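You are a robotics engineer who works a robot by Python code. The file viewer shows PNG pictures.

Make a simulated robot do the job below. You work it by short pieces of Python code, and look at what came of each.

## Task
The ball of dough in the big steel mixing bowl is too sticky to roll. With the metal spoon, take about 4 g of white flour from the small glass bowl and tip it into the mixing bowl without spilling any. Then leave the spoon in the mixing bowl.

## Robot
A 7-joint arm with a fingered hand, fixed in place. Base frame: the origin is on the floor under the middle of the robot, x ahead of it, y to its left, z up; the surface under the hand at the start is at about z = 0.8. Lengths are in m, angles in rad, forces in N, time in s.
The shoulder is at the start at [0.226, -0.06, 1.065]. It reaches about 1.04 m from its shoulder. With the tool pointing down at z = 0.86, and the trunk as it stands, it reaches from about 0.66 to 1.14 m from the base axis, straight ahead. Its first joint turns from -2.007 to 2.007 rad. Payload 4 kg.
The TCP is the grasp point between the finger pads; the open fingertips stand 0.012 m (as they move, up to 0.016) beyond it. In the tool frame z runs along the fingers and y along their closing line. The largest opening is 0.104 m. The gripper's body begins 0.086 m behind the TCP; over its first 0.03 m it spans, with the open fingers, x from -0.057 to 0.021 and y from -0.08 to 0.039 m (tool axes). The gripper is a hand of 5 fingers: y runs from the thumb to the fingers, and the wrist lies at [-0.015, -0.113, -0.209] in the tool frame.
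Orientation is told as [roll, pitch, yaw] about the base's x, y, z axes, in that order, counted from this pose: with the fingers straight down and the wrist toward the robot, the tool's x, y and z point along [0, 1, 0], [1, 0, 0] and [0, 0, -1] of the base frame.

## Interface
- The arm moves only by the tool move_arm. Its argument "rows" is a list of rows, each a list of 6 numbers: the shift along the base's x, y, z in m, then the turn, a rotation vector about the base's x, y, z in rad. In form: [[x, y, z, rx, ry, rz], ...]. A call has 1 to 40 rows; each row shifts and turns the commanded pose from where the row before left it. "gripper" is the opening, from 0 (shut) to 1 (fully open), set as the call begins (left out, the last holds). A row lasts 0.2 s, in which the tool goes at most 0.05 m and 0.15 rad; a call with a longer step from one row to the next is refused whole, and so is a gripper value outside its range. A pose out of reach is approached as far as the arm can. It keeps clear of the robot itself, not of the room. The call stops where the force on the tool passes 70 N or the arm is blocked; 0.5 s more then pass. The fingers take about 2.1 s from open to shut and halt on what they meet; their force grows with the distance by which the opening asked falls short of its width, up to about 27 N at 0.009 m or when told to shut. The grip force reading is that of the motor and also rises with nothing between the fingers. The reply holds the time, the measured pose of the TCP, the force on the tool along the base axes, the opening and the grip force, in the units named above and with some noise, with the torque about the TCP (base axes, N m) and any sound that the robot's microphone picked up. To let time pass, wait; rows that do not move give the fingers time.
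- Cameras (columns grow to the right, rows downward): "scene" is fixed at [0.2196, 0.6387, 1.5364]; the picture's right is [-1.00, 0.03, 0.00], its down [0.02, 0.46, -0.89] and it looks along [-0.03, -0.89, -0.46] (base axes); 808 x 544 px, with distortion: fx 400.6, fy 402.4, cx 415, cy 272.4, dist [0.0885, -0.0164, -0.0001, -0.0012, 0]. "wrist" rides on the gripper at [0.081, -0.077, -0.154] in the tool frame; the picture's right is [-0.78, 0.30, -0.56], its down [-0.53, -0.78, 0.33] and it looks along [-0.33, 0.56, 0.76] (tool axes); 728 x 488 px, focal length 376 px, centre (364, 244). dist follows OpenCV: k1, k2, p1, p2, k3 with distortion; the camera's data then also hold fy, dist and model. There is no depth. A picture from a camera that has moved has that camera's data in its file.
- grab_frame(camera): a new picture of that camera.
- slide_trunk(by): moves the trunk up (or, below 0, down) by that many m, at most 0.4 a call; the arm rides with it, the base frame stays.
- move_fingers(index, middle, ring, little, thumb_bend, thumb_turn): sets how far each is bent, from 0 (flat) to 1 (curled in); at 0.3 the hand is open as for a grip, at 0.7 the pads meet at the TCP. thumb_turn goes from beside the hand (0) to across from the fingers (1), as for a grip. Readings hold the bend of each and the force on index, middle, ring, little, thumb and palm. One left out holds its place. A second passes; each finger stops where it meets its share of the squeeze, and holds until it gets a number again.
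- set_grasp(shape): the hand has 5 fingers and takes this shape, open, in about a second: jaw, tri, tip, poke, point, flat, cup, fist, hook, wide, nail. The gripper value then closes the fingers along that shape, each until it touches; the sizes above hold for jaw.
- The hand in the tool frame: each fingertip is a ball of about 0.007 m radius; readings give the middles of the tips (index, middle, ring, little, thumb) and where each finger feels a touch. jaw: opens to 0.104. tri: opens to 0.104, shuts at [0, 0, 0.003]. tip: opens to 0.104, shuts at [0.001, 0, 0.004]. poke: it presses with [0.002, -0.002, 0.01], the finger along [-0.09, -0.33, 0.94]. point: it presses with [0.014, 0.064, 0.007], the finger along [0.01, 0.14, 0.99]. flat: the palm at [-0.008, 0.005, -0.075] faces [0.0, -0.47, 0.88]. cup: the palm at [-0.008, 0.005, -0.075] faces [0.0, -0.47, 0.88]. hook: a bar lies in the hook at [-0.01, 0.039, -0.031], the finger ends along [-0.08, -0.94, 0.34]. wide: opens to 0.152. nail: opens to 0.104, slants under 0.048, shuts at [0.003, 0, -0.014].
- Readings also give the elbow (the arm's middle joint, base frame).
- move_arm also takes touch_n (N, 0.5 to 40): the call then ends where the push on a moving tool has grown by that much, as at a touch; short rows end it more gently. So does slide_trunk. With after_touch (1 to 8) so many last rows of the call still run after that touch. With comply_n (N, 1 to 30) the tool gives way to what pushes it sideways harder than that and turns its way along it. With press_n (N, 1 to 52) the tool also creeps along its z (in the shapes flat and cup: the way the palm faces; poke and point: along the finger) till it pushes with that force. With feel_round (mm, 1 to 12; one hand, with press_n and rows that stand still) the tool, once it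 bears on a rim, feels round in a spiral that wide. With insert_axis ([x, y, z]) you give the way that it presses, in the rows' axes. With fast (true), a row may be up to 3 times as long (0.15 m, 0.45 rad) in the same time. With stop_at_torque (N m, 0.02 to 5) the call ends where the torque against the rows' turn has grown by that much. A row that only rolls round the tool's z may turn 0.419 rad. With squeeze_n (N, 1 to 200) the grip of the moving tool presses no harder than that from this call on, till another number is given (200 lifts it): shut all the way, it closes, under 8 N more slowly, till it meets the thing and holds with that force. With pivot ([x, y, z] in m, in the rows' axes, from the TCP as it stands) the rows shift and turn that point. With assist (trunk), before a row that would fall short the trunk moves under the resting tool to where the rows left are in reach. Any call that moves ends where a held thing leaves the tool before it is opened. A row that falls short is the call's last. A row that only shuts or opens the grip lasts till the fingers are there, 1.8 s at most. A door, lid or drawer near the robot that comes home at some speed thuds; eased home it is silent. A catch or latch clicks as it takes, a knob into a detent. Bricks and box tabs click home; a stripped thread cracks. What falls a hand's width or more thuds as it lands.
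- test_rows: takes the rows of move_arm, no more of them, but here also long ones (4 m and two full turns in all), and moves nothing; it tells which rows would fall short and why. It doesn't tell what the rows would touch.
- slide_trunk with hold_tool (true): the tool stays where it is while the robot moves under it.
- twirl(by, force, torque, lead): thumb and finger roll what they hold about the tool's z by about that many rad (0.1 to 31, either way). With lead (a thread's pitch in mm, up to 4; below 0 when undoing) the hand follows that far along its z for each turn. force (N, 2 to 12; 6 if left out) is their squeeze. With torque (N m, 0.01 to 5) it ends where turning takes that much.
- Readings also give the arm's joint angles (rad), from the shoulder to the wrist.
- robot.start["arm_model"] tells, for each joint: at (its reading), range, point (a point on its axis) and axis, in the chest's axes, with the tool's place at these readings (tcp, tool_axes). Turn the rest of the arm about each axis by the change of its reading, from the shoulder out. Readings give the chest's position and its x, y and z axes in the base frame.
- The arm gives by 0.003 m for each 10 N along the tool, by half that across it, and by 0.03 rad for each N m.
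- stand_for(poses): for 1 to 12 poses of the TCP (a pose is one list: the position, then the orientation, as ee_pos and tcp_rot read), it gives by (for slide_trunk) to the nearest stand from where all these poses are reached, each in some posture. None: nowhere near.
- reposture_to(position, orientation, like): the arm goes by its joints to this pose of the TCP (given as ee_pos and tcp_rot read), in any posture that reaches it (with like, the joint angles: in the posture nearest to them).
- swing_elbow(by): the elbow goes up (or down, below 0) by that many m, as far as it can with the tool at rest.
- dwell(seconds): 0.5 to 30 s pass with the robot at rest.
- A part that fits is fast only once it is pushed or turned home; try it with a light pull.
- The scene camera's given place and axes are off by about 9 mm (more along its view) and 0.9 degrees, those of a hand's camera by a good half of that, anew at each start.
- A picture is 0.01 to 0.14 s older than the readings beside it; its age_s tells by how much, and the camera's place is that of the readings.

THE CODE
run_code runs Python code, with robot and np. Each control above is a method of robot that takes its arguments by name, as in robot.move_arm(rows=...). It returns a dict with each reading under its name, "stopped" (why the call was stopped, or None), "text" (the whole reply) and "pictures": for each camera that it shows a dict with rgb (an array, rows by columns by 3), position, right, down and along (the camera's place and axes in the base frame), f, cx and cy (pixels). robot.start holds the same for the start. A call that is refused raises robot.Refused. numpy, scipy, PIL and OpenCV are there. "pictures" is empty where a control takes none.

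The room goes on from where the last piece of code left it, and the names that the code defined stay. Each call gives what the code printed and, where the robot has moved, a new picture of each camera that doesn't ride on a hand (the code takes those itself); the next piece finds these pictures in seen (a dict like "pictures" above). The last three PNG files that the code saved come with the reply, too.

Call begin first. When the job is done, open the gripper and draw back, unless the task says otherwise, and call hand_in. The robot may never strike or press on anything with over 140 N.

Request:
begin()

```text
The code runs in /workdir/runs/start0.
time: 0.0
ee_pos: [0.6281, -0.3862, 1.1802]
tcp_rot: [-0.002, 0.002, -0.001]
contact_force: [0.1, 0.6, 0.1]
wrist_torque: [0.03, 0.0, -0.03]
grip_width: 0.1037
grasp_force: 0.0
shape: jaw
bend: [0.3, 0.3, 0.3, 0.3, 0.3, 0.97]
finger forces: [0.1, 0.0, 0.0, 0.0, 0.0, 0.0]
fingertips: [[0.0062, 0.0576, 0.0025], [-0.0109, 0.0598, 0.0044], [-0.0281, 0.0594, -0.0001], [-0.0427, 0.0569, -0.0187], [-0.0003, -0.0591, 0.0019]]
joint angles: [0.449, 0.103, -0.456, 1.834, 0.703, 0.899, -1.253]
elbow: [0.2895, -0.1082, 1.4829]
trunk travel left (down, up): [-0.6, 0.31]
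chest position: [0.2279, -0.0015, 1.065]
chest axes: [[1.0, 0.0002, -0.0008], [-0.0002, 1.0, 0.0006], [0.0008, -0.0006, 1.0]]
at 0 s; pictures: scene
```

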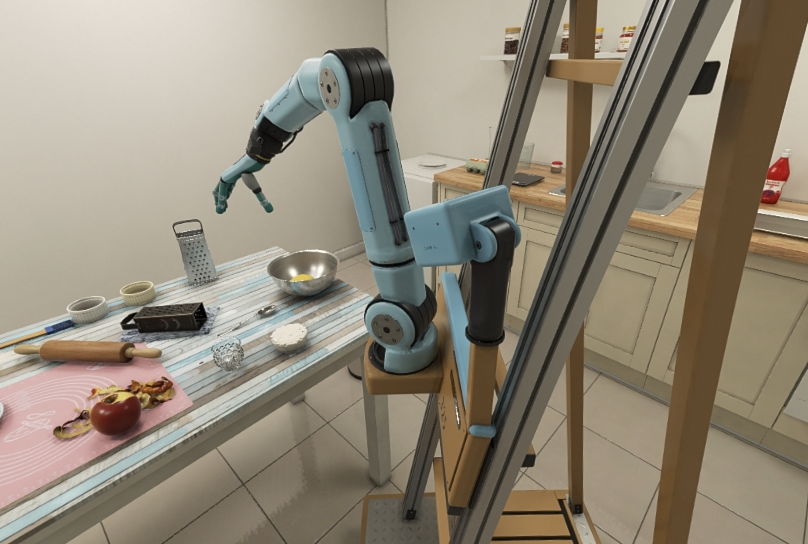

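```python
import numpy as np, cv2
from PIL import Image
print(robot.start.keys())
print(robot.start['arm_model'])
s=robot.grab_frame(camera='scene'); w=robot.grab_frame(camera='wrist')
print(s.keys())
for r in (s,w):
    for k,p in r['pictures'].items(): print(k,{a:b for a,b in p.items() if a!='rgb'})
S=s['pictures']['scene'];W=w['pictures']['wrist']
Image.fromarray(S['rgb'][220:400,150:390]).resize((1440,1080),Image.LANCZOS).save('a.png')
Image.fromarray(W['rgb']).resize((1456,976),Image.LANCZOS).save('b.png')
```

```text
dict_keys(['stopped', 'text', 'time', 'ee_pos', 'tcp_rot', 'contact_force', 'wrist_torque', 'grip_width', 'grasp_force', 'shape', 'bend', 'finger forces', 'fingertips', 'joint angles', 'elbow', 'trunk travel left (down, up)', 'chest position', 'chest axes', 'pictures', 'arm_model'])
{'at': [0.44803, 0.10297, -0.45501, 1.83469, 0.70407, 0.89919, -1.25384], 'range': [[-1.95477, 1.95477], [-0.31416, 2.70526], [-2.56563, 2.56563], [0.03491, 2.56563], [-2.86234, 2.86234], [-2.00713, 2.00713], [-3.00197, 3.00197]], 'point': [[-0.0007, -0.0594, -0.0994], [-0.0008, -0.0593, 0.0006], [0.0109, -0.0649, 0.1271], [0.0628, -0.1093, 0.4187], [0.1413, -0.2088, 0.4144], [0.287, -0.3992, 0.3255], [0.3292, -0.3993, 0.2696]], 'axis': [[0.0008, -0.0006, -1.0], [0.4331, 0.9013, -0.0002], [0.0919, -0.0439, 0.9948], [0.7831, 0.6203, -0.045], [0.5698, -0.7446, -0.3477], [0.7581, 0.3131, 0.572], [0.6028, -0.0018, -0.7979]], 'slides': [False, False, False, False, False, False, False], 'tcp': [0.4008, -0.3846, 0.1164], 'tool_axes': [[-0.0001, 1.0, -0.0024], [1.0, 0.0001, 0.0012], [0.0012, -0.0024, -1.0]]}
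dict_keys(['stopped', 'text', 'taken', 'pictures'])
scene {'position': array([0.2196, 0.6387, 1.5364]), 'right': array([-0.9994,  0.0342,  0.    ]), 'down': array([ 0.0156,  0.4566, -0.8895]), 'along': array([-0.0305, -0.889 , -0.4569]), 'f': 400.6, 'cx': 415.0, 'cy': 272.4, 'fy': 402.4, 'dist': array([ 0.0885, -0.0164, -0.0001, -0.0012,  0.    ]), 'model': 'radial', 'age_s': 0.031}
wrist {'position': array([ 0.5527, -0.3046,  1.3331]), 'right': array([ 0.2959, -0.7753,  0.5579]), 'down': array([-0.7778, -0.5346, -0.3305]), 'along': array([ 0.5545, -0.3362, -0.7612]), 'f': 375.9, 'cx': 364.0, 'cy': 244.0, 'age_s': 0.031}
at 0 s; pictures: a.png, b.png
```

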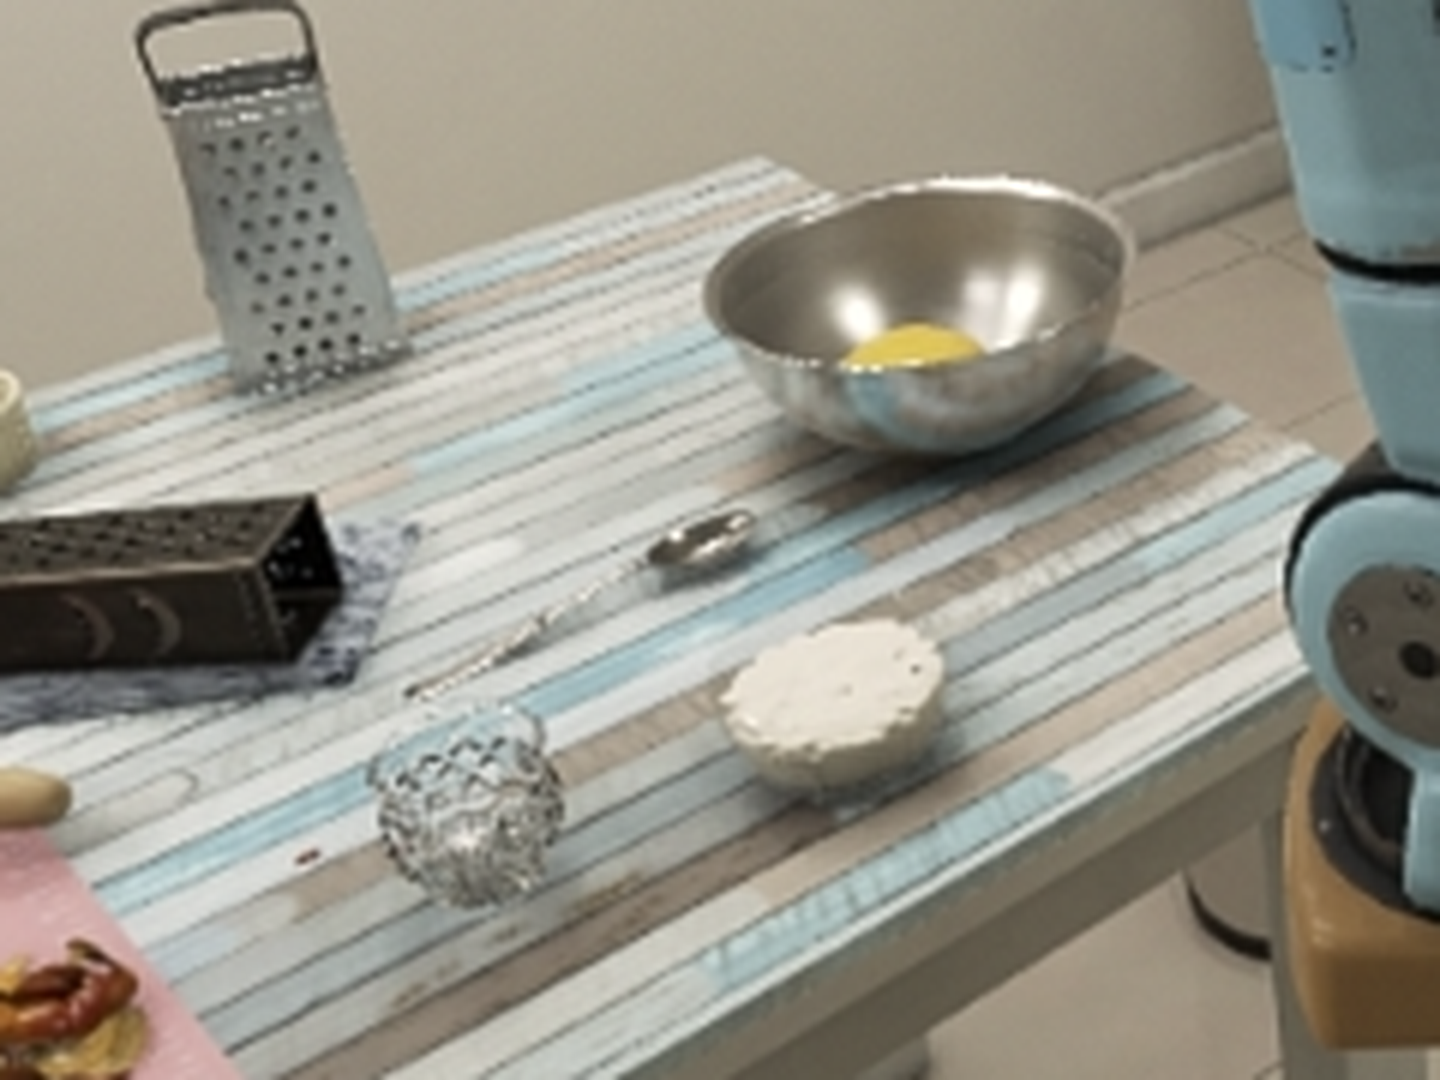

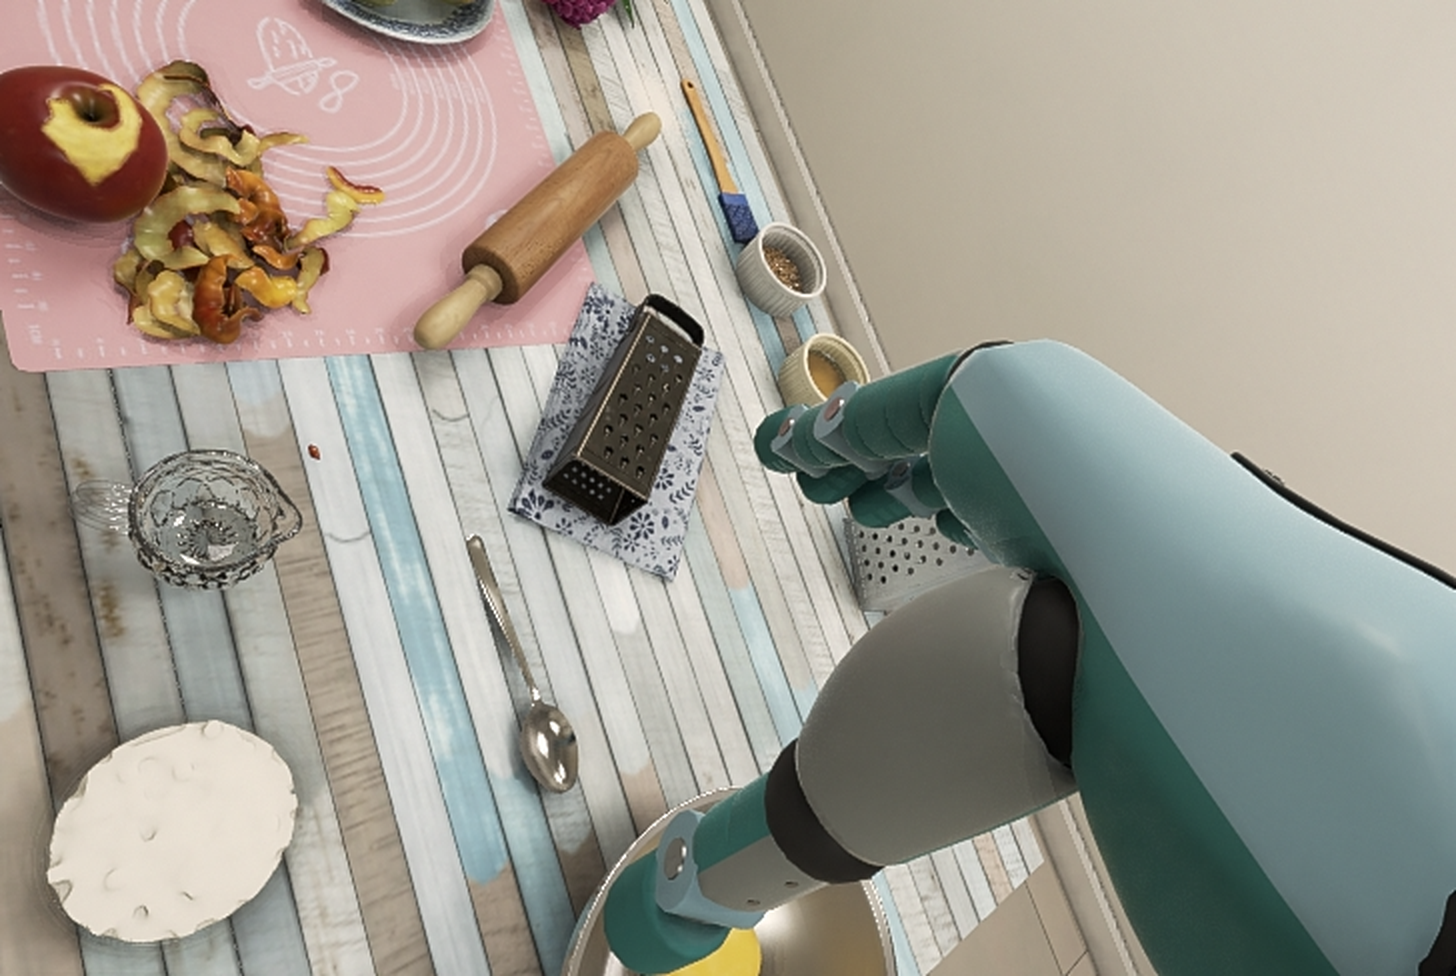

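```python
from scipy.spatial.transform import Rotation as Rot
np.set_printoptions(precision=4,suppress=True,linewidth=160)
R0=np.array([[0,1,0],[1,0,0],[0,0,-1.]]).T
def ray(c,u,v):
    fx=c['f'];fy=c.get('fy',fx)
    if 'dist' in c:
        K=np.array([[fx,0,c['cx']],[0,fy,c['cy']],[0,0,1.]])
        x,y=cv2.undistortPoints(np.array([[[u,v]]],float),K,np.array(c['dist']))[0,0]
    else: x=(u-c['cx'])/fx;y=(v-c['cy'])/fy
    d=x*np.array(c['right'])+y*np.array(c['down'])+np.array(c['along'])
    return np.array(c['position']),d/np.linalg.norm(d)
def onz(c,u,v,z):
    o,d=ray(c,u,v);return o+d*(z-o[2])/d[2]
def proj(c,P):
    P=np.atleast_2d(P)-c['position']
    x=P@c['right'];y=P@c['down'];z=P@c['along'];x=x/z;y=y/z
    if 'dist' in c:
        k1,k2,p1,p2,k3=c['dist'];r2=x*x+y*y;g=1+k1*r2+k2*r2*r2
        x,y=x*g+2*p1*x*y+p2*(r2+2*x*x),y*g+p1*(r2+2*y*y)+2*p2*x*y
    return np.c_[c['f']*x+c['cx'],c.get('fy',c['f'])*y+c['cy']]
def tri(obs):
    A=np.zeros((3,3));b=np.zeros(3);rs=[]
    for c,u,v in obs:
        o,d=ray(c,u,v);M=np.eye(3)-np.outer(d,d);A+=M;b+=M@o;rs.append((o,M))
    P=np.linalg.solve(A,b)
    return P,np.array([np.linalg.norm(M@(P-o)) for o,M in rs])
def Rof(rpy): return Rot.from_euler('xyz',rpy).as_matrix()@R0
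def rpyof(R): return Rot.from_matrix(R@R0.T).as_euler('xyz')
sa=lambda u,v:(S,150+u/6-0.5,220+v/6-0.5)
wa=lambda u,v:(W,u/2-.25,v/2-.25)
print('handle end',tri([sa(408,692),wa(474,537)]))
print('spoon tip',tri([sa(752,515),wa(562,792)]))
print('neck',tri([sa(648,560),wa(536,698)]))
print('seed',tri([sa(307,856),wa(314,452)]))
print('flour',tri([sa(833,683),wa(175,828)]))
print('cloth',tri([sa(420,524),wa(672,582)]),tri([sa(352,682),wa(508,510)]))
for uv in [(705,295),(1138,240),(930,178),(920,372)]:
    print(onz(*sa(*uv),0.88))
print('table corner',onz(*sa(765,155),0.8))
```

```text
handle end (array([ 0.762 , -0.3609,  0.829 ]), array([0.0004, 0.0004]))
spoon tip (array([ 0.6341, -0.4869,  0.847 ]), array([0.0023, 0.0023]))
neck (array([ 0.6767, -0.4455,  0.8469]), array([0.0039, 0.0039]))
seed (array([ 0.7606, -0.2478,  0.8229]), array([0.0001, 0.0001]))
flour (array([ 0.5455, -0.3077,  0.864 ]), array([0.0022, 0.0022]))
cloth (array([ 0.8117, -0.5085,  0.833 ]), array([0.0009, 0.0009])) (array([ 0.7927, -0.3718,  0.8282]), array([0.0007, 0.0007]))
[ 0.708 -0.686  0.88 ]
[ 0.4608 -0.7554  0.88  ]
[ 0.6111 -0.8563  0.88  ]
[ 0.5603 -0.5839  0.88  ]
table corner [ 0.7913 -1.085   0.8   ]
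at 0 s; pictures: none, as the robot has not moved
```

```python
import time
last=robot.start
def cur(): return np.array(last['ee_pos']),Rof(last['tcp_rot'])
def mkrows(p0,Ra,p1,Rb,v=0.03,w=0.1,smooth=True):
    d=np.array(p1)-p0; rv=Rot.from_matrix(Rb@Ra.T).as_rotvec()
    k=1.5 if smooth else 1
    n=int(max(1,np.ceil(k*np.linalg.norm(d)/v),np.ceil(k*np.linalg.norm(rv)/w)))
    t=np.linspace(0,1,n+1)
    if smooth: t=3*t**2-2*t**3
    return [list(np.r_[d,rv]*dt) for dt in np.diff(t)]
def show(r,full=False):
    if full: print(r['text']);return
    print('t',r['time'],'pos',r['ee_pos'],'rot',r['tcp_rot'],'F',r['contact_force'],'T',r['wrist_torque'],'w',r['grip_width'],'g',r['grasp_force'],'stop',r['stopped'])
def do(rows,**kw):
    global last
    for i in range(0,len(rows),40):
        last=robot.move_arm(rows=[[float(x) for x in r] for r in rows[i:i+40]],**kw)
        if last['stopped']: break
    return last
def go(p,R=None,v=0.04,w=0.13,**kw):
    p0,Ra=cur()
    if R is None: R=Ra
    elif np.shape(R)==(3,): R=Rof(R)
    r=do(mkrows(p0,Ra,p,R,v,w),**kw);show(r);return r
for yaw in [-45,0,45,90,135,180]:
    for p in [(0.72,-0.40,0.835),(0.6,-0.25,0.92),(0.6,-0.6,0.95)]:
        r=robot.stand_for(poses=[list(p)+[0,0,float(np.radians(yaw))]])
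        print(yaw,p,r['text'])
r=robot.test_rows(rows=[[0,0,0,0,0,2.36],[0.09,-0.02,-0.34,0,0,0]]);print(r['text'])
```

```text
-45 (0.72, -0.4, 0.835) by: 0.0
-45 (0.6, -0.25, 0.92) by: 0.0
-45 (0.6, -0.6, 0.95) by: 0.0
0 (0.72, -0.4, 0.835) by: 0.0
0 (0.6, -0.25, 0.92) by: 0.0
0 (0.6, -0.6, 0.95) by: 0.0
45 (0.72, -0.4, 0.835) by: 0.0
45 (0.6, -0.25, 0.92) by: 0.0
45 (0.6, -0.6, 0.95) by: 0.0
90 (0.72, -0.4, 0.835) by: -0.1
90 (0.6, -0.25, 0.92) by: 0.0
90 (0.6, -0.6, 0.95) by: None
135 (0.72, -0.4, 0.835) by: -0.1
135 (0.6, -0.25, 0.92) by: 0.0
135 (0.6, -0.6, 0.95) by: None
180 (0.72, -0.4, 0.835) by: -0.1
180 (0.6, -0.25, 0.92) by: 0.0
180 (0.6, -0.6, 0.95) by: 0.0
would fall short: row 1 (row 1: joint 6 at its end (1 is at the shoulder); short by 0.001 m and 0.209 rad; another posture of the arm reaches the last pose; with assist the robot looks for a place from which the rows are in reach)
fingertips at the last pose, as now bent (base frame): [[0.672, -0.369, 0.837], [0.684, -0.356, 0.836], [0.696, -0.344, 0.84], [0.708, -0.335, 0.859], [0.76, -0.447, 0.838]]
at 0 s; pictures: scene
```

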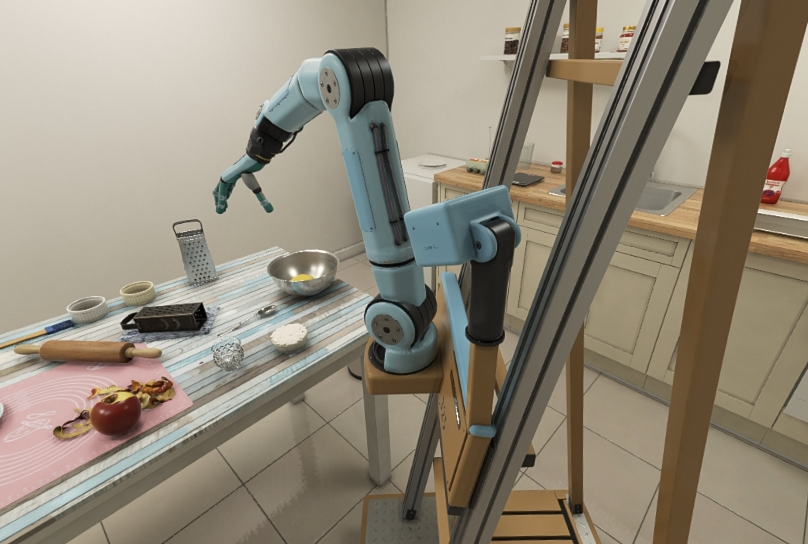

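```python
views={}
def snap(name,save=None,scale=2):
    r=robot.grab_frame(camera='wrist');c=r['pictures']['wrist'];c['tcp']=np.array(last['ee_pos']);c['R']=Rof(last['tcp_rot']);views[name]=c
    if save: Image.fromarray(c['rgb']).resize((728*scale,488*scale),Image.LANCZOS).save(save)
    return c
W['tcp']=np.array(robot.start['ee_pos']);W['R']=Rof(robot.start['tcp_rot']);views['v0']=W
go([0.66,-0.47,1.02],[0,0,0]);robot.dwell(seconds=0.5);snap('v1','a.png')
go([0.62,-0.47,1.02],[0,0,-0.7]);robot.dwell(seconds=0.5);snap('v2','b.png')
go([0.56,-0.42,1.02],[0,0,0.6]);robot.dwell(seconds=0.5);snap('v3','c.png')
print(last['text'])
```

```text
t 2.6 pos [0.6606, -0.4698, 1.0208] rot [0.0, 0.003, -0.001] F [-0.1, 0.2, 0.2] T [0.01, 0.03, 0.01] w 0.1038 g 0.0 stop None
t 5.4 pos [0.6206, -0.4699, 1.0196] rot [0.004, -0.005, -0.701] F [-0.2, 0.6, -1.0] T [0.01, 0.0, 0.03] w 0.1038 g 0.1 stop None
t 9.4 pos [0.559, -0.4189, 1.0208] rot [-0.002, -0.001, 0.603] F [-0.3, 0.3, -0.4] T [0.02, 0.01, -0.02] w 0.1038 g 0.0 stop None
time: 9.4
ee_pos: [0.559, -0.4189, 1.0208]
tcp_rot: [-0.002, -0.001, 0.603]
contact_force: [-0.3, 0.3, -0.4]
wrist_torque: [0.02, 0.01, -0.02]
grip_width: 0.1038
grasp_force: 0.0
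shape: jaw
bend: [0.3, 0.3, 0.3, 0.3, 0.3, 0.97]
finger forces: [0.0, 0.0, 0.0, 0.1, 0.0, 0.0]
fingertips: [[0.0062, 0.0576, 0.0025], [-0.0109, 0.0598, 0.0044], [-0.0281, 0.0594, -0.0001], [-0.0427, 0.0569, -0.0187], [-0.0003, -0.0591, 0.0019]]
joint angles: [0.777, 0.382, -0.344, 1.922, 0.866, 1.147, -2.199]
elbow: [0.3555, -0.2076, 1.4458]
joints allow a turn about the tool's z of: [1.396, -2.443]
trunk travel left (down, up): [-0.6, 0.31]
chest position: [0.228, -0.0018, 1.0649]
chest axes: [[1.0, 0.0, -0.0008], [0.0, 1.0, 0.0009], [0.0008, -0.0009, 1.0]]
at 10 s; pictures: scene, a.png, b.png, c.png
```

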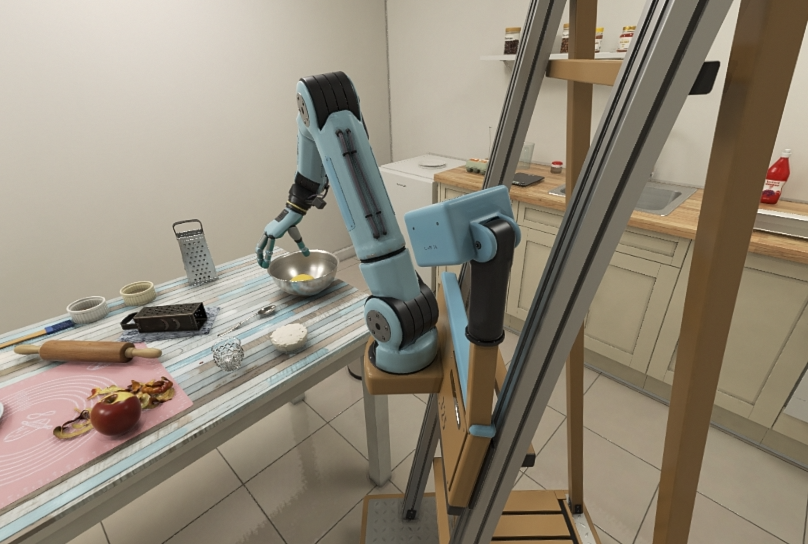

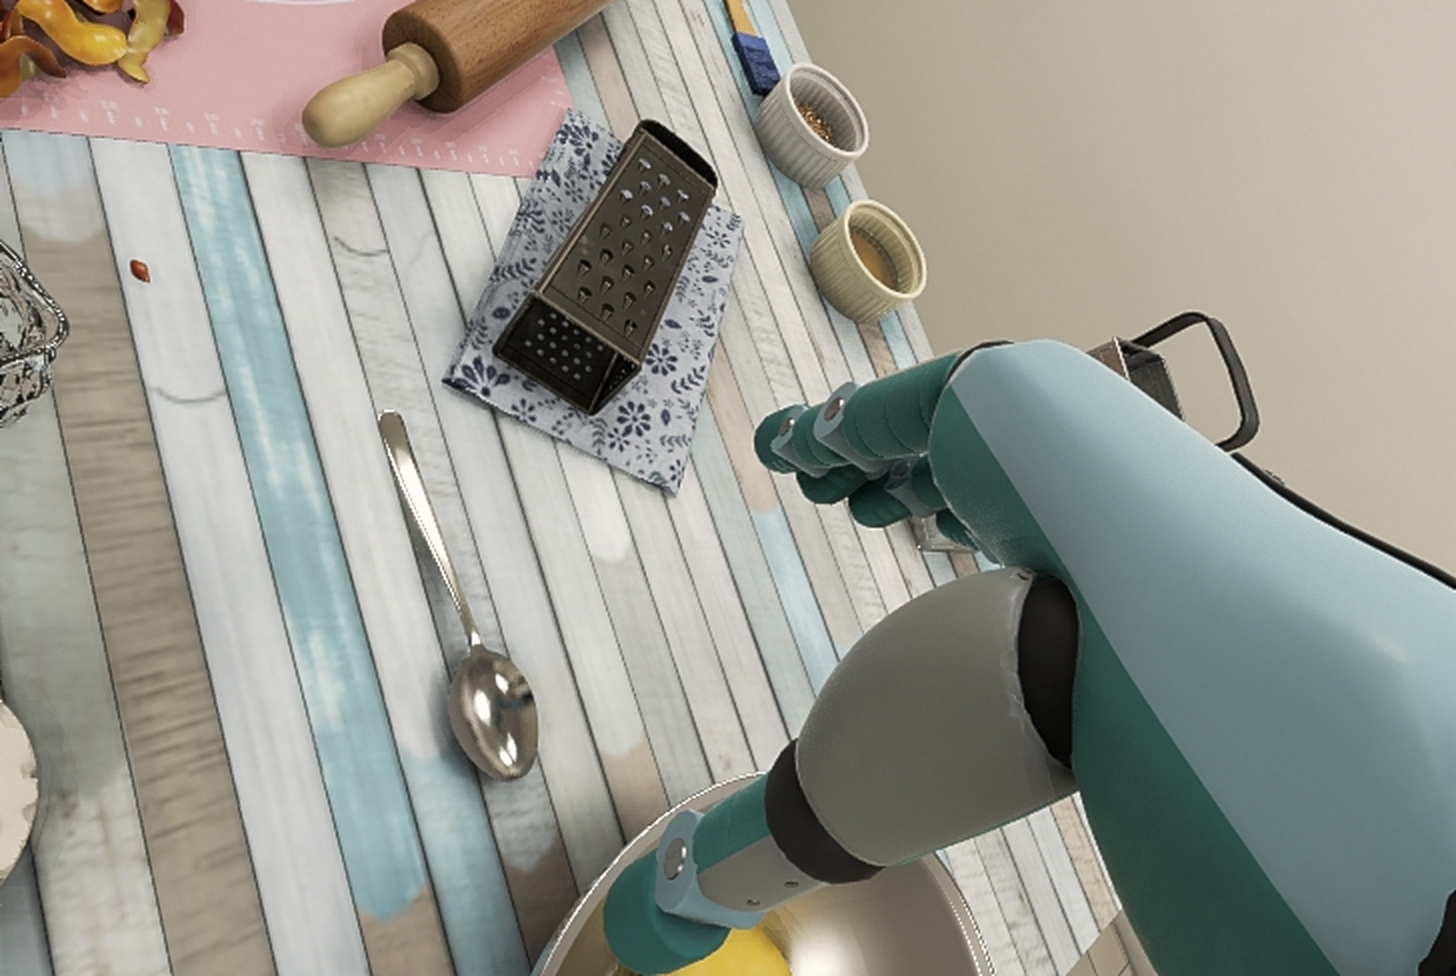

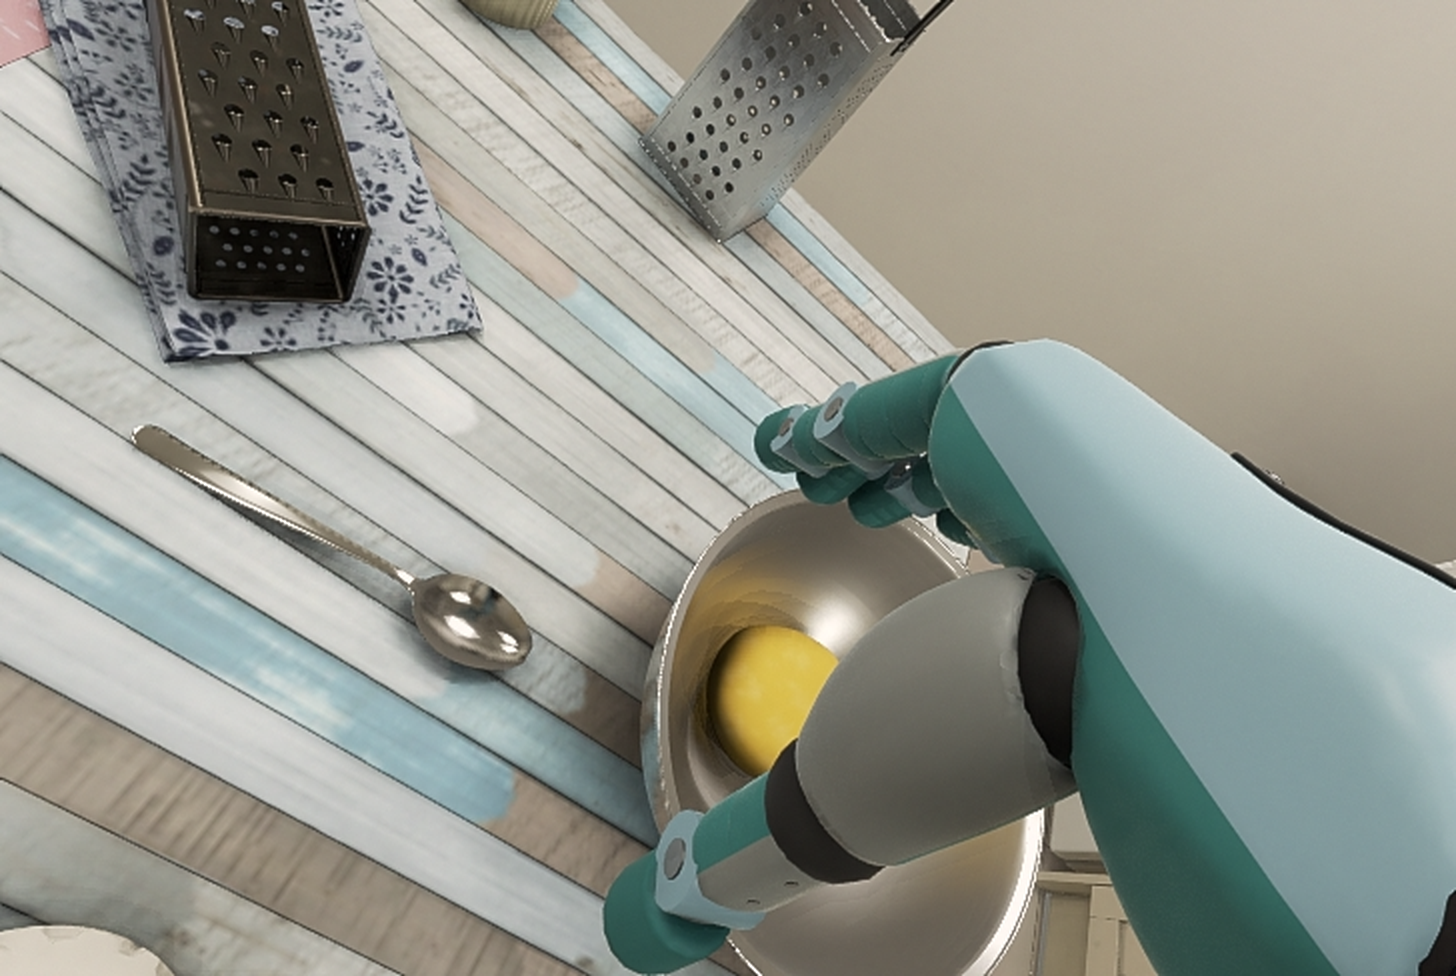

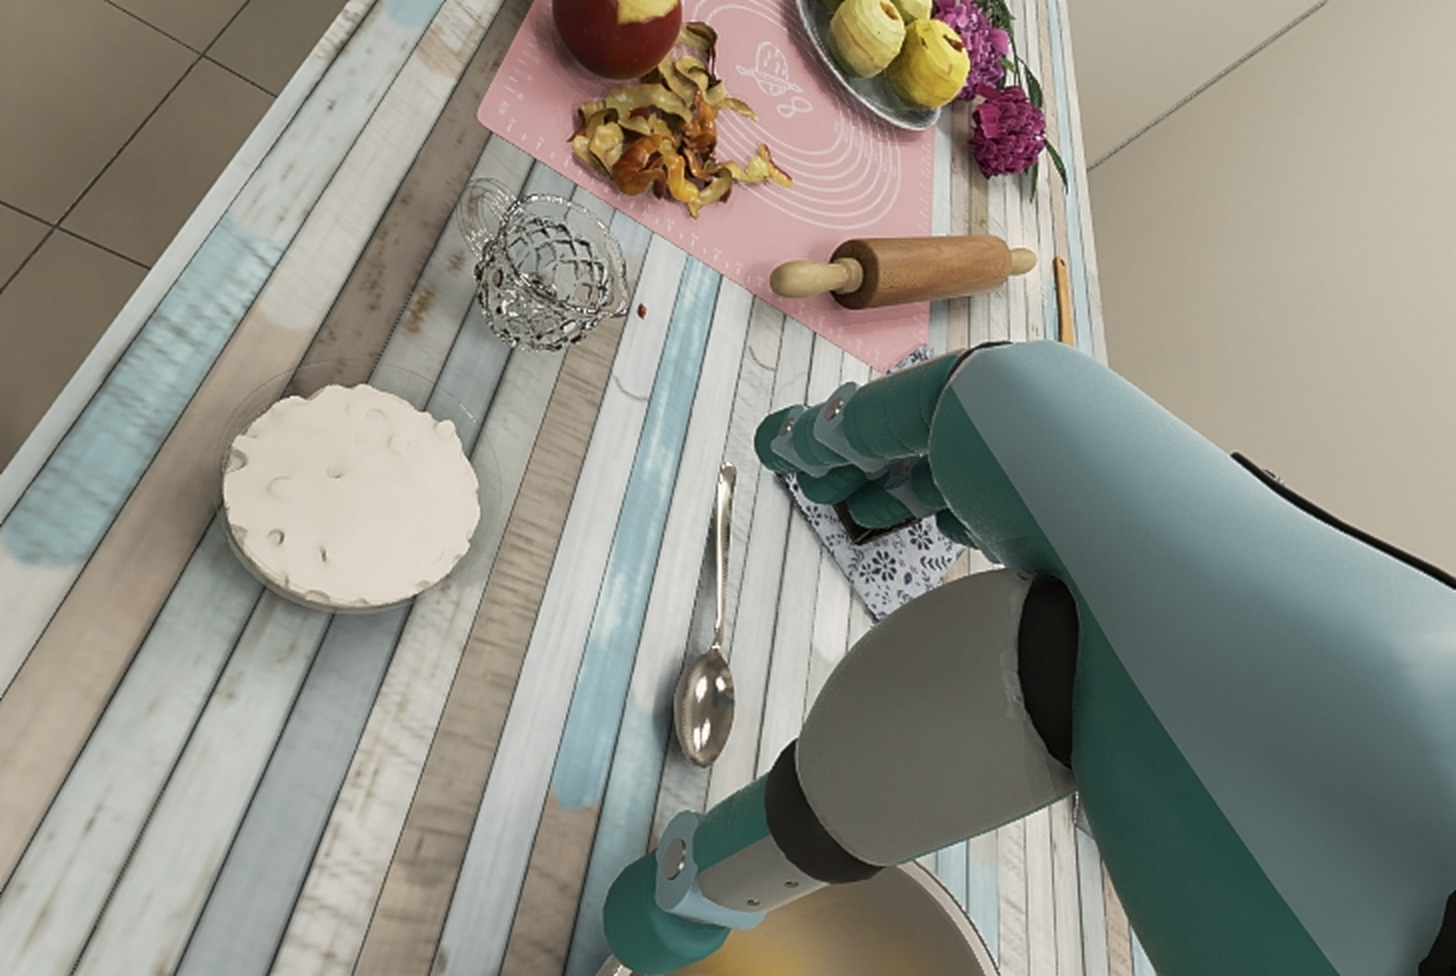

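```python
go([0.52,-0.36,0.99],[0,0,0.2]);robot.dwell(seconds=0.5);snap('v4','a.png')
go([0.52,-0.30,0.99],[0,0,-0.9]);robot.dwell(seconds=0.5);snap('v5','b.png')
go([0.53,-0.62,1.08],[0,0,-0.9]);robot.dwell(seconds=0.5);snap('v6','c.png')
print(last['text'])
```

```text
t 12.0 pos [0.5201, -0.3606, 0.9872] rot [0.003, -0.001, 0.204] F [-0.8, -0.2, -0.3] T [0.0, 0.01, 0.01] w 0.1038 g 0.0 stop None
t 14.9 pos [0.5201, -0.3131, 0.993] rot [-0.005, 0.006, -0.656] F [-0.4, 0.2, 0.4] T [0.03, 0.02, 0.03] w 0.1038 g 0.0 stop None
t 18.2 pos [0.5303, -0.6218, 1.0778] rot [0.004, 0.004, -0.894] F [-0.3, 0.1, 0.0] T [0.0, 0.0, -0.01] w 0.1038 g 0.0 stop None
time: 18.2
ee_pos: [0.5303, -0.6218, 1.0778]
tcp_rot: [0.004, 0.004, -0.894]
contact_force: [-0.3, 0.1, 0.0]
wrist_torque: [0.0, 0.0, -0.01]
grip_width: 0.1038
grasp_force: 0.0
shape: jaw
bend: [0.3, 0.3, 0.3, 0.3, 0.3, 0.97]
finger forces: [0.0, 0.0, 0.0, 0.1, 0.0, 0.0]
fingertips: [[0.0062, 0.0576, 0.0025], [-0.0109, 0.0598, 0.0044], [-0.0281, 0.0594, -0.0001], [-0.0427, 0.0569, -0.0187], [-0.0003, -0.0591, 0.0019]]
joint angles: [0.681, 0.415, -0.6, 1.751, 0.834, 0.543, -0.89]
elbow: [0.3655, -0.2044, 1.4407]
joints allow a turn about the tool's z of: [2.618, -2.269]
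trunk travel left (down, up): [-0.6, 0.31]
chest position: [0.2265, -0.0004, 1.0653]
chest axes: [[1.0, 0.0, -0.0008], [0.0, 1.0, 0.001], [0.0008, -0.001, 1.0]]
at 19 s; pictures: scene, a.png, b.png, c.png
```

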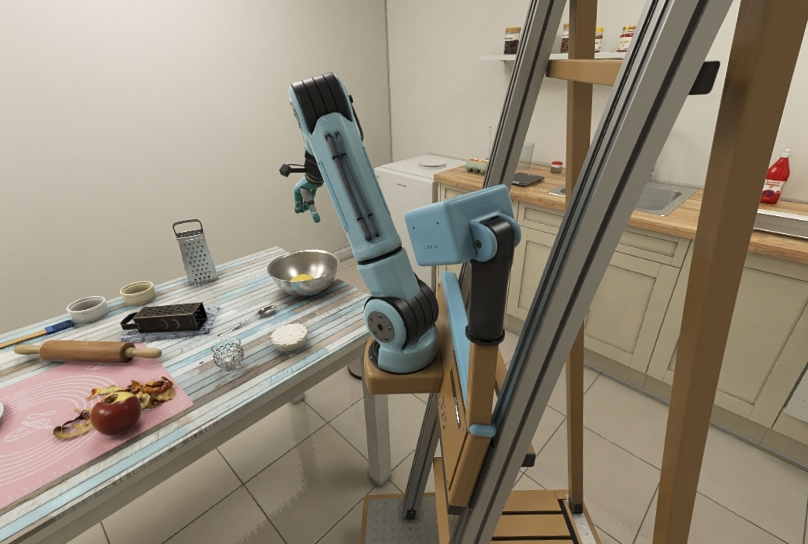

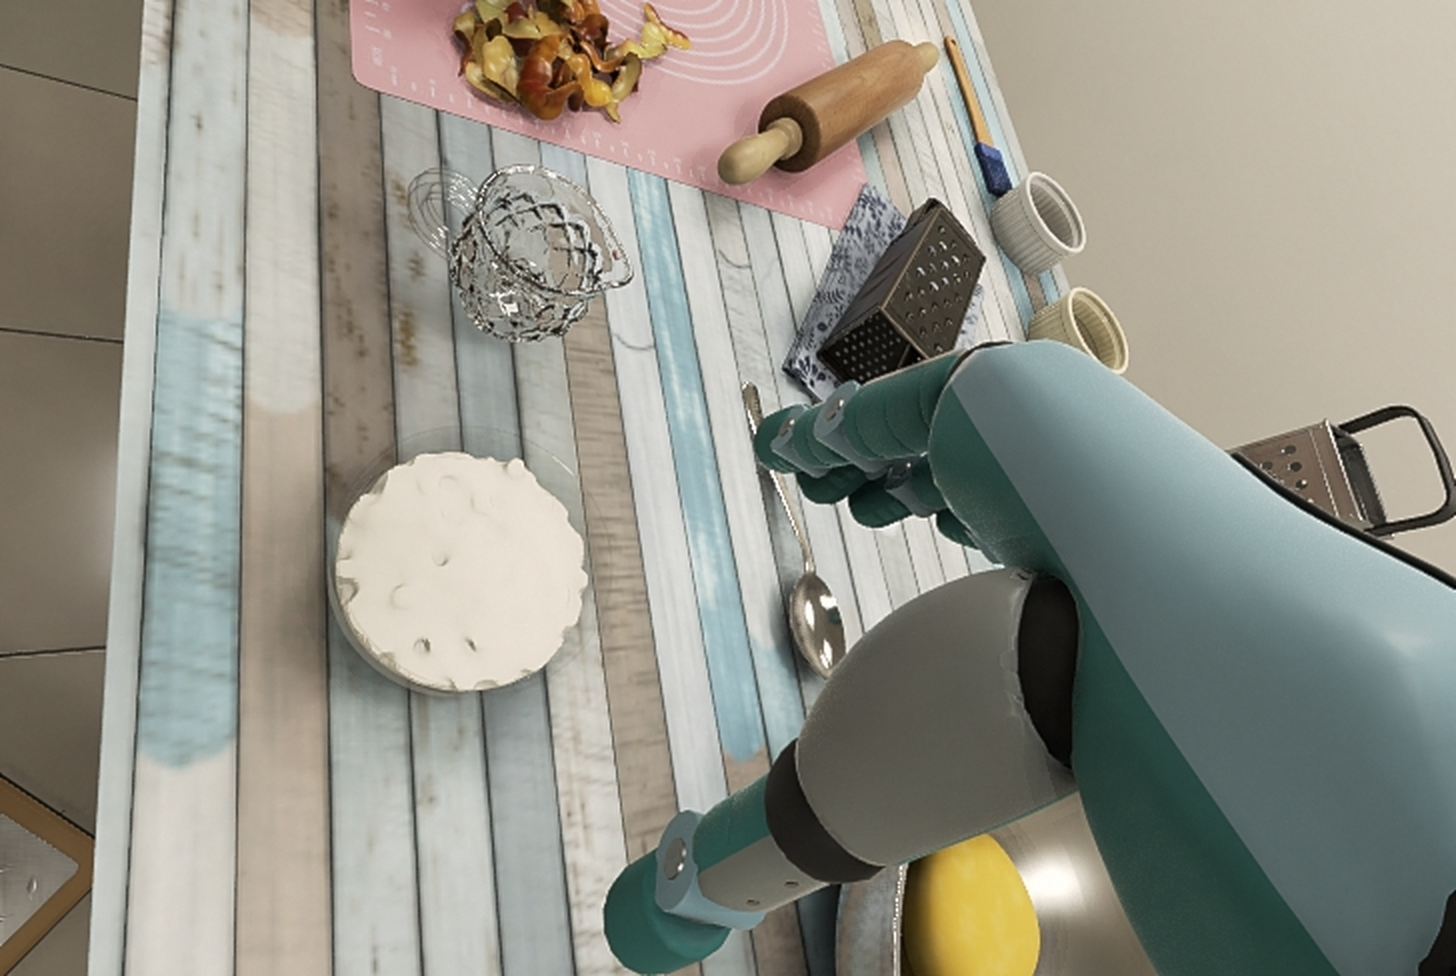

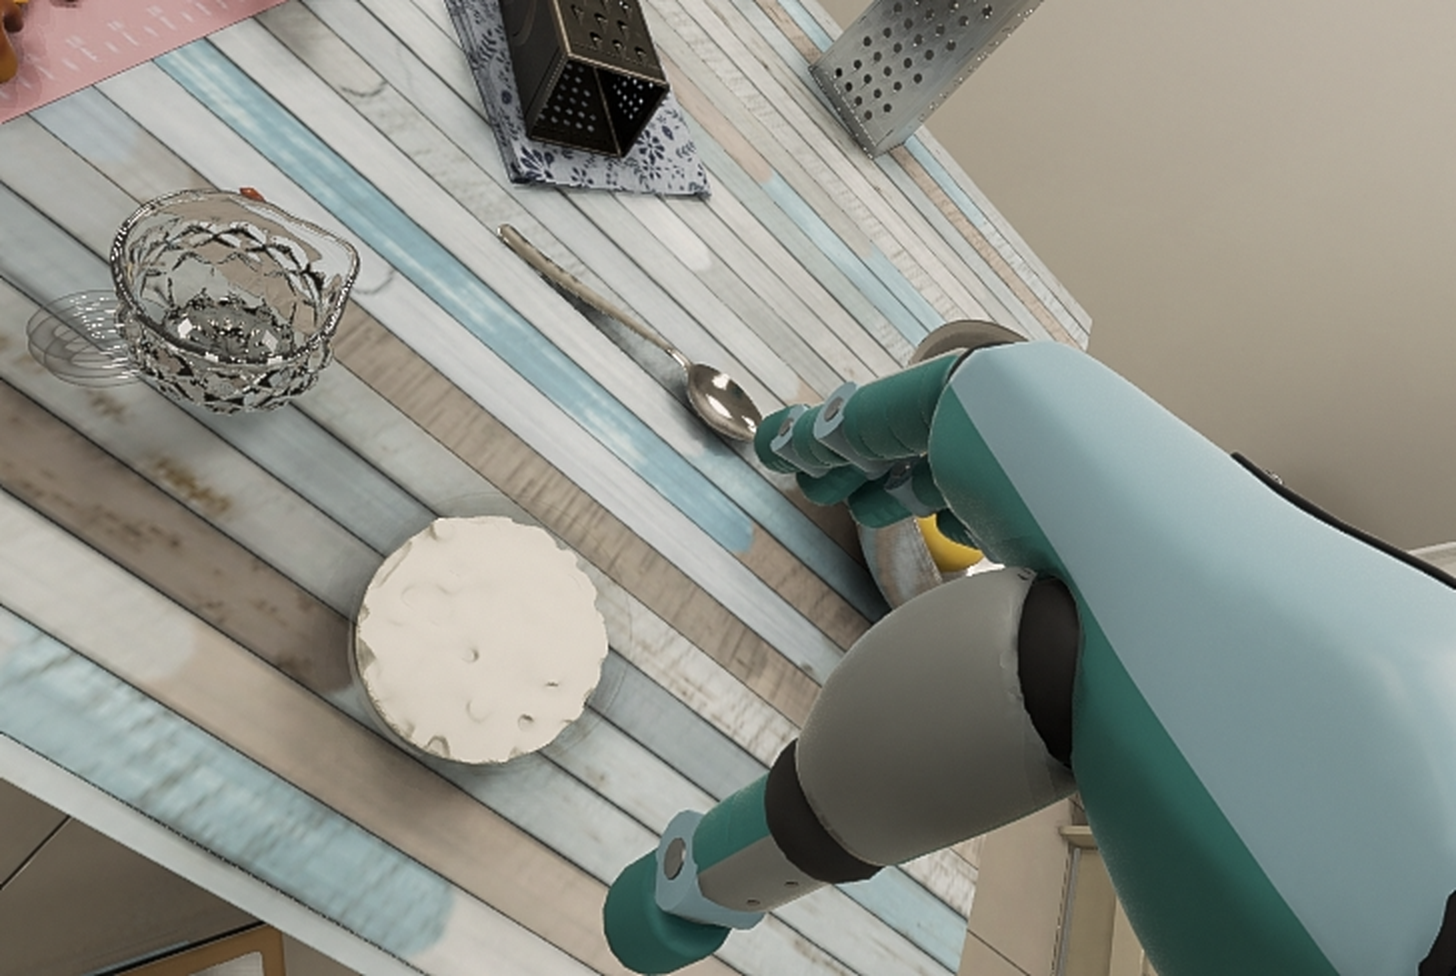

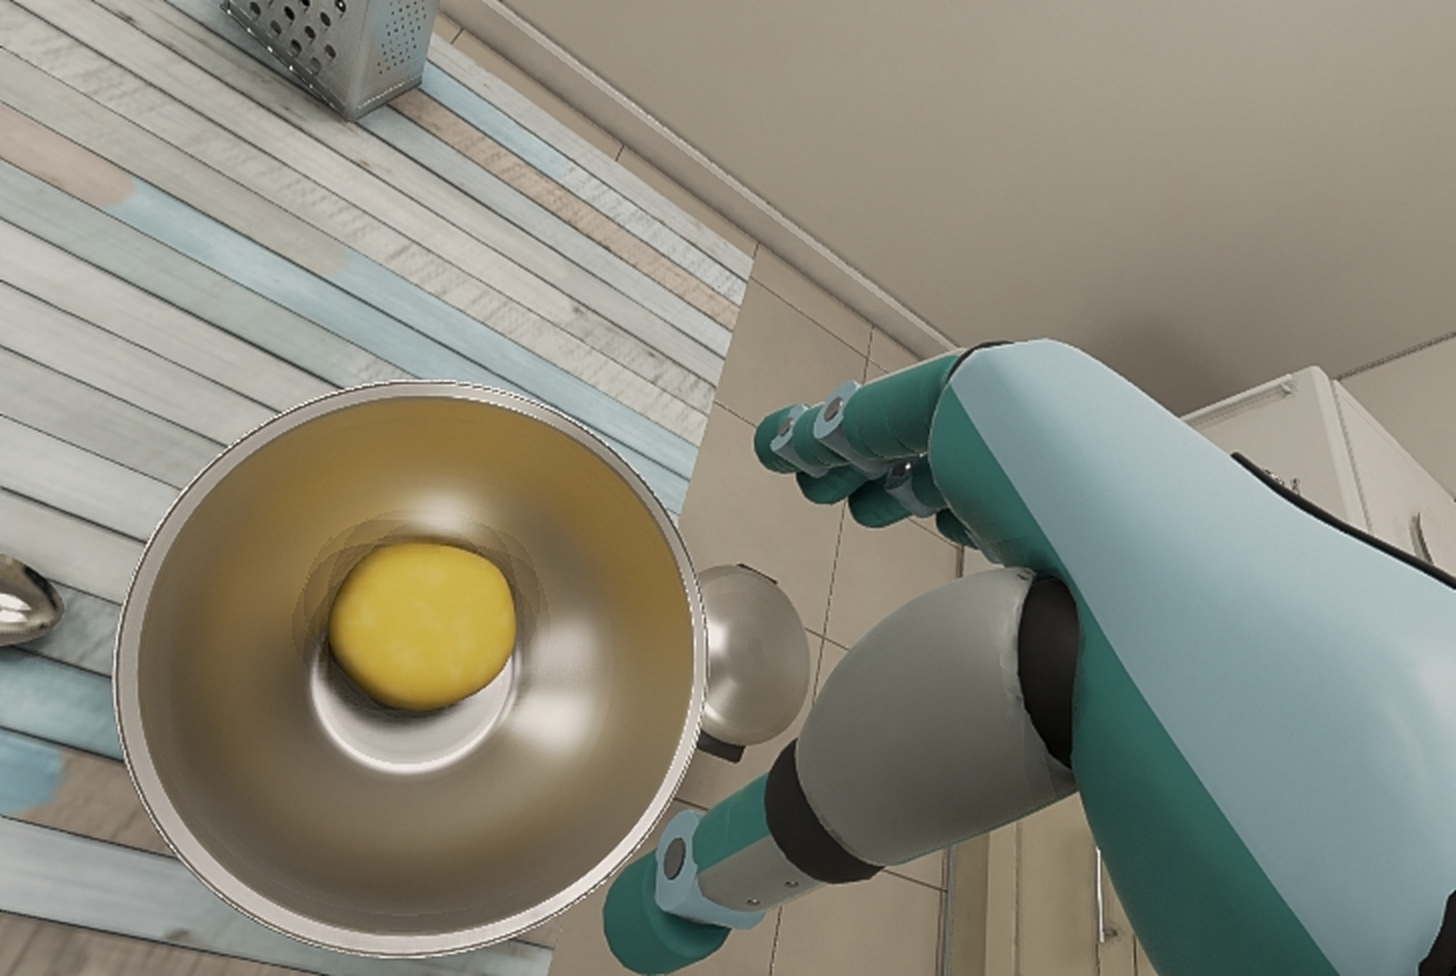

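```python
from scipy.optimize import least_squares
handpoly=np.array([(740,420),(840,370),(980,330),(1060,330),(1456,550),(1456,976),(1100,976),(1060,820),(900,880),(740,976),(595,976),(595,890),(680,800),(790,730),(860,610),(930,575),(840,535),(790,505)])/2
hm=np.full((488,728),255,np.uint8);cv2.fillPoly(hm,[handpoly.astype(np.int32)],0);hm=cv2.erode(hm,np.ones((9,9),np.uint8))
def ortho(c,z,x0,x1,y0,y1,res,img=None,interp=cv2.INTER_CUBIC):
    # image: up = +x, left = +y
    xs=np.arange(x1,x0,-res);ys=np.arange(y1,y0,-res)
    X,Y=np.meshgrid(xs,ys,indexing='ij')
    P=np.c_[X.ravel(),Y.ravel(),np.full(X.size,z)]
    uv=proj(c,P).astype(np.float32)
    uv[(P-c['position'])@c['along']<0.02]=-100
    uv=uv.reshape(X.shape+(2,))
    return cv2.remap(c['rgb'] if img is None else img,uv[...,0],uv[...,1],interp),uv
def feats(c):
    im,uv=ortho(c,0.825,0.35,1.1,-0.9,0.05,0.001);m,_=ortho(c,0.825,0.35,1.1,-0.9,0.05,0.001,hm,cv2.INTER_NEAREST)
    m=cv2.erode(m,np.ones((15,15),np.uint8))
    g=cv2.cvtColor(im,cv2.COLOR_RGB2GRAY)
    return g,m,uv
FT={k:feats(c) for k,c in views.items()}
def matchpair(a,b):
    ga,ma,uva=FT[a];gb,mb,uvb=FT[b]
    m=cv2.erode(ma&mb,np.ones((25,25),np.uint8))
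    if m.sum()==0: return []
    pts=cv2.goodFeaturesToTrack(cv2.GaussianBlur(ga,(0,0),1.2),300,0.003,14,mask=m,blockSize=9)
    out=[]
    if pts is None: return out
    A=cv2.GaussianBlur(ga,(0,0),1.0);B=cv2.GaussianBlur(gb,(0,0),1.0)
    for x,y in pts[:,0].astype(int):
        h=13;s=14
        if min(x,y)<h+s or y+h+s>=A.shape[0] or x+h+s>=A.shape[1]: continue
        r=cv2.matchTemplate(B[y-h-s:y+h+s+1,x-h-s:x+h+s+1],A[y-h:y+h+1,x-h:x+h+1],cv2.TM_CCOEFF_NORMED)
        _,mx,_,(i,j)=cv2.minMaxLoc(r)
        if mx<0.9 or min(i,j)<2 or max(i,j)>2*s-2: continue
        hxx=r[j,i-1]+r[j,i+1]-2*mx;hyy=r[j-1,i]+r[j+1,i]-2*mx;hxy=(r[j+1,i+1]+r[j-1,i-1]-r[j+1,i-1]-r[j-1,i+1])/4
        H=-np.array([[hxx,hxy],[hxy,hyy]]);ev=np.linalg.eigvalsh(H)
        if ev[0]<0.012: continue
        d=np.linalg.solve(H,[(r[j,i+1]-r[j,i-1])/2,(r[j+1,i]-r[j-1,i])/2])
        xb=x+i-s+d[0];yb=y+j-s+d[1]
        ub=np.array([cv2.getRectSubPix(np.ascontiguousarray(uvb[...,k]),(1,1),(float(xb),float(yb)))[0,0] for k in (0,1)])
        out.append((uva[y,x].copy(),ub))
    return out
MT={}
ks=list(views)
for i,a in enumerate(ks):
    for b in ks[i+1:]:
        m=matchpair(a,b)
        if len(m)>2: MT[a,b]=np.array(m,float)
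print({k:len(v) for k,v in MT.items()})
def corr(c,he,dv=np.zeros(6)):
    M=np.c_[c['right'],c['down'],c['along']]
    p=c['position']+M@he[:3]+dv[:3];M2=Rot.from_rotvec(dv[3:]).as_matrix()@M@Rot.from_rotvec(he[3:6]).as_matrix()
    d=dict(c);d.update(position=p,right=M2[:,0],down=M2[:,1],along=M2[:,2]);return d
def onzv(c,uv,z):
    d=((uv[:,0]-c['cx'])/c['f'])[:,None]*c['right']+((uv[:,1]-c['cy'])/c['f'])[:,None]*c['down']+c['along']
    return c['position']+d*((z-c['position'][2])/d[:,2])[:,None]
def calib():
    ks=sorted({k for ab in MT for k in ab})
    def res(x):
        cs={k:corr(views[k],x[:6],x[7+6*i:13+6*i]) for i,k in enumerate(ks)}
        r=[]
        for (a,b),m in MT.items():
            e=(onzv(cs[a],m[:,0],x[6])-onzv(cs[b],m[:,1],x[6]))[:,:2].ravel()/0.0005
            r.append(np.sign(e)*np.sqrt(np.log1p(e*e)))
        r.append(x[:3]/0.004);r.append(x[3:6]/0.007)
        dv=x[7:].reshape(-1,6);r.append(dv[:,:3].ravel()/0.0006);r.append(dv[:,3:].ravel()/0.0015)
        return np.concatenate(r)
    x=np.zeros(7+6*len(ks));x[6]=0.825
    s=least_squares(res,x,x_scale=0.001)
    print('he',s.x[:6],'z',s.x[6],'med',np.median(np.abs(s.fun)));print(s.x[7:].reshape(-1,6))
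    print('sd',np.sqrt(np.diag(np.linalg.inv(s.jac.T@s.jac)))[:7])
    return s.x[:6],s.x[6],{k:s.x[7+6*i:13+6*i] for i,k in enumerate(ks)}
HE,ZT,DV=calib()
```

```text
{('v0', 'v1'): 167, ('v0', 'v2'): 127, ('v0', 'v3'): 103, ('v0', 'v4'): 93, ('v0', 'v5'): 95, ('v0', 'v6'): 40, ('v1', 'v2'): 105, ('v1', 'v3'): 57, ('v1', 'v4'): 64, ('v1', 'v5'): 62, ('v1', 'v6'): 26, ('v2', 'v3'): 26, ('v2', 'v4'): 24, ('v2', 'v5'): 99, ('v2', 'v6'): 65, ('v3', 'v4'): 128, ('v3', 'v5'): 20, ('v3', 'v6'): 3, ('v4', 'v5'): 86}
he [ 0.0003 -0.0027  0.0017 -0.0027 -0.0045 -0.0023] z 0.8066640050466227 med 0.44411016165222883
[[-0.0006 -0.0005 -0.0008  0.0013 -0.0016  0.0017]
 [-0.0001 -0.0002 -0.0001  0.0011  0.002  -0.0011]
 [ 0.0006  0.0004 -0.0007 -0.0006  0.0022 -0.001 ]
 [-0.      0.0007  0.0001  0.0009 -0.0016 -0.0008]
 [ 0.0002 -0.0002  0.0001 -0.0005 -0.0006  0.0006]
 [ 0.0001 -0.0007  0.0007 -0.0003 -0.0003 -0.0003]
 [-0.0002  0.0004  0.0006  0.0012  0.0006  0.001 ]]
sd [0.0023 0.0014 0.0031 0.0016 0.0011 0.0019 0.0041]
at 19 s; pictures: none, as the robot has not moved
```

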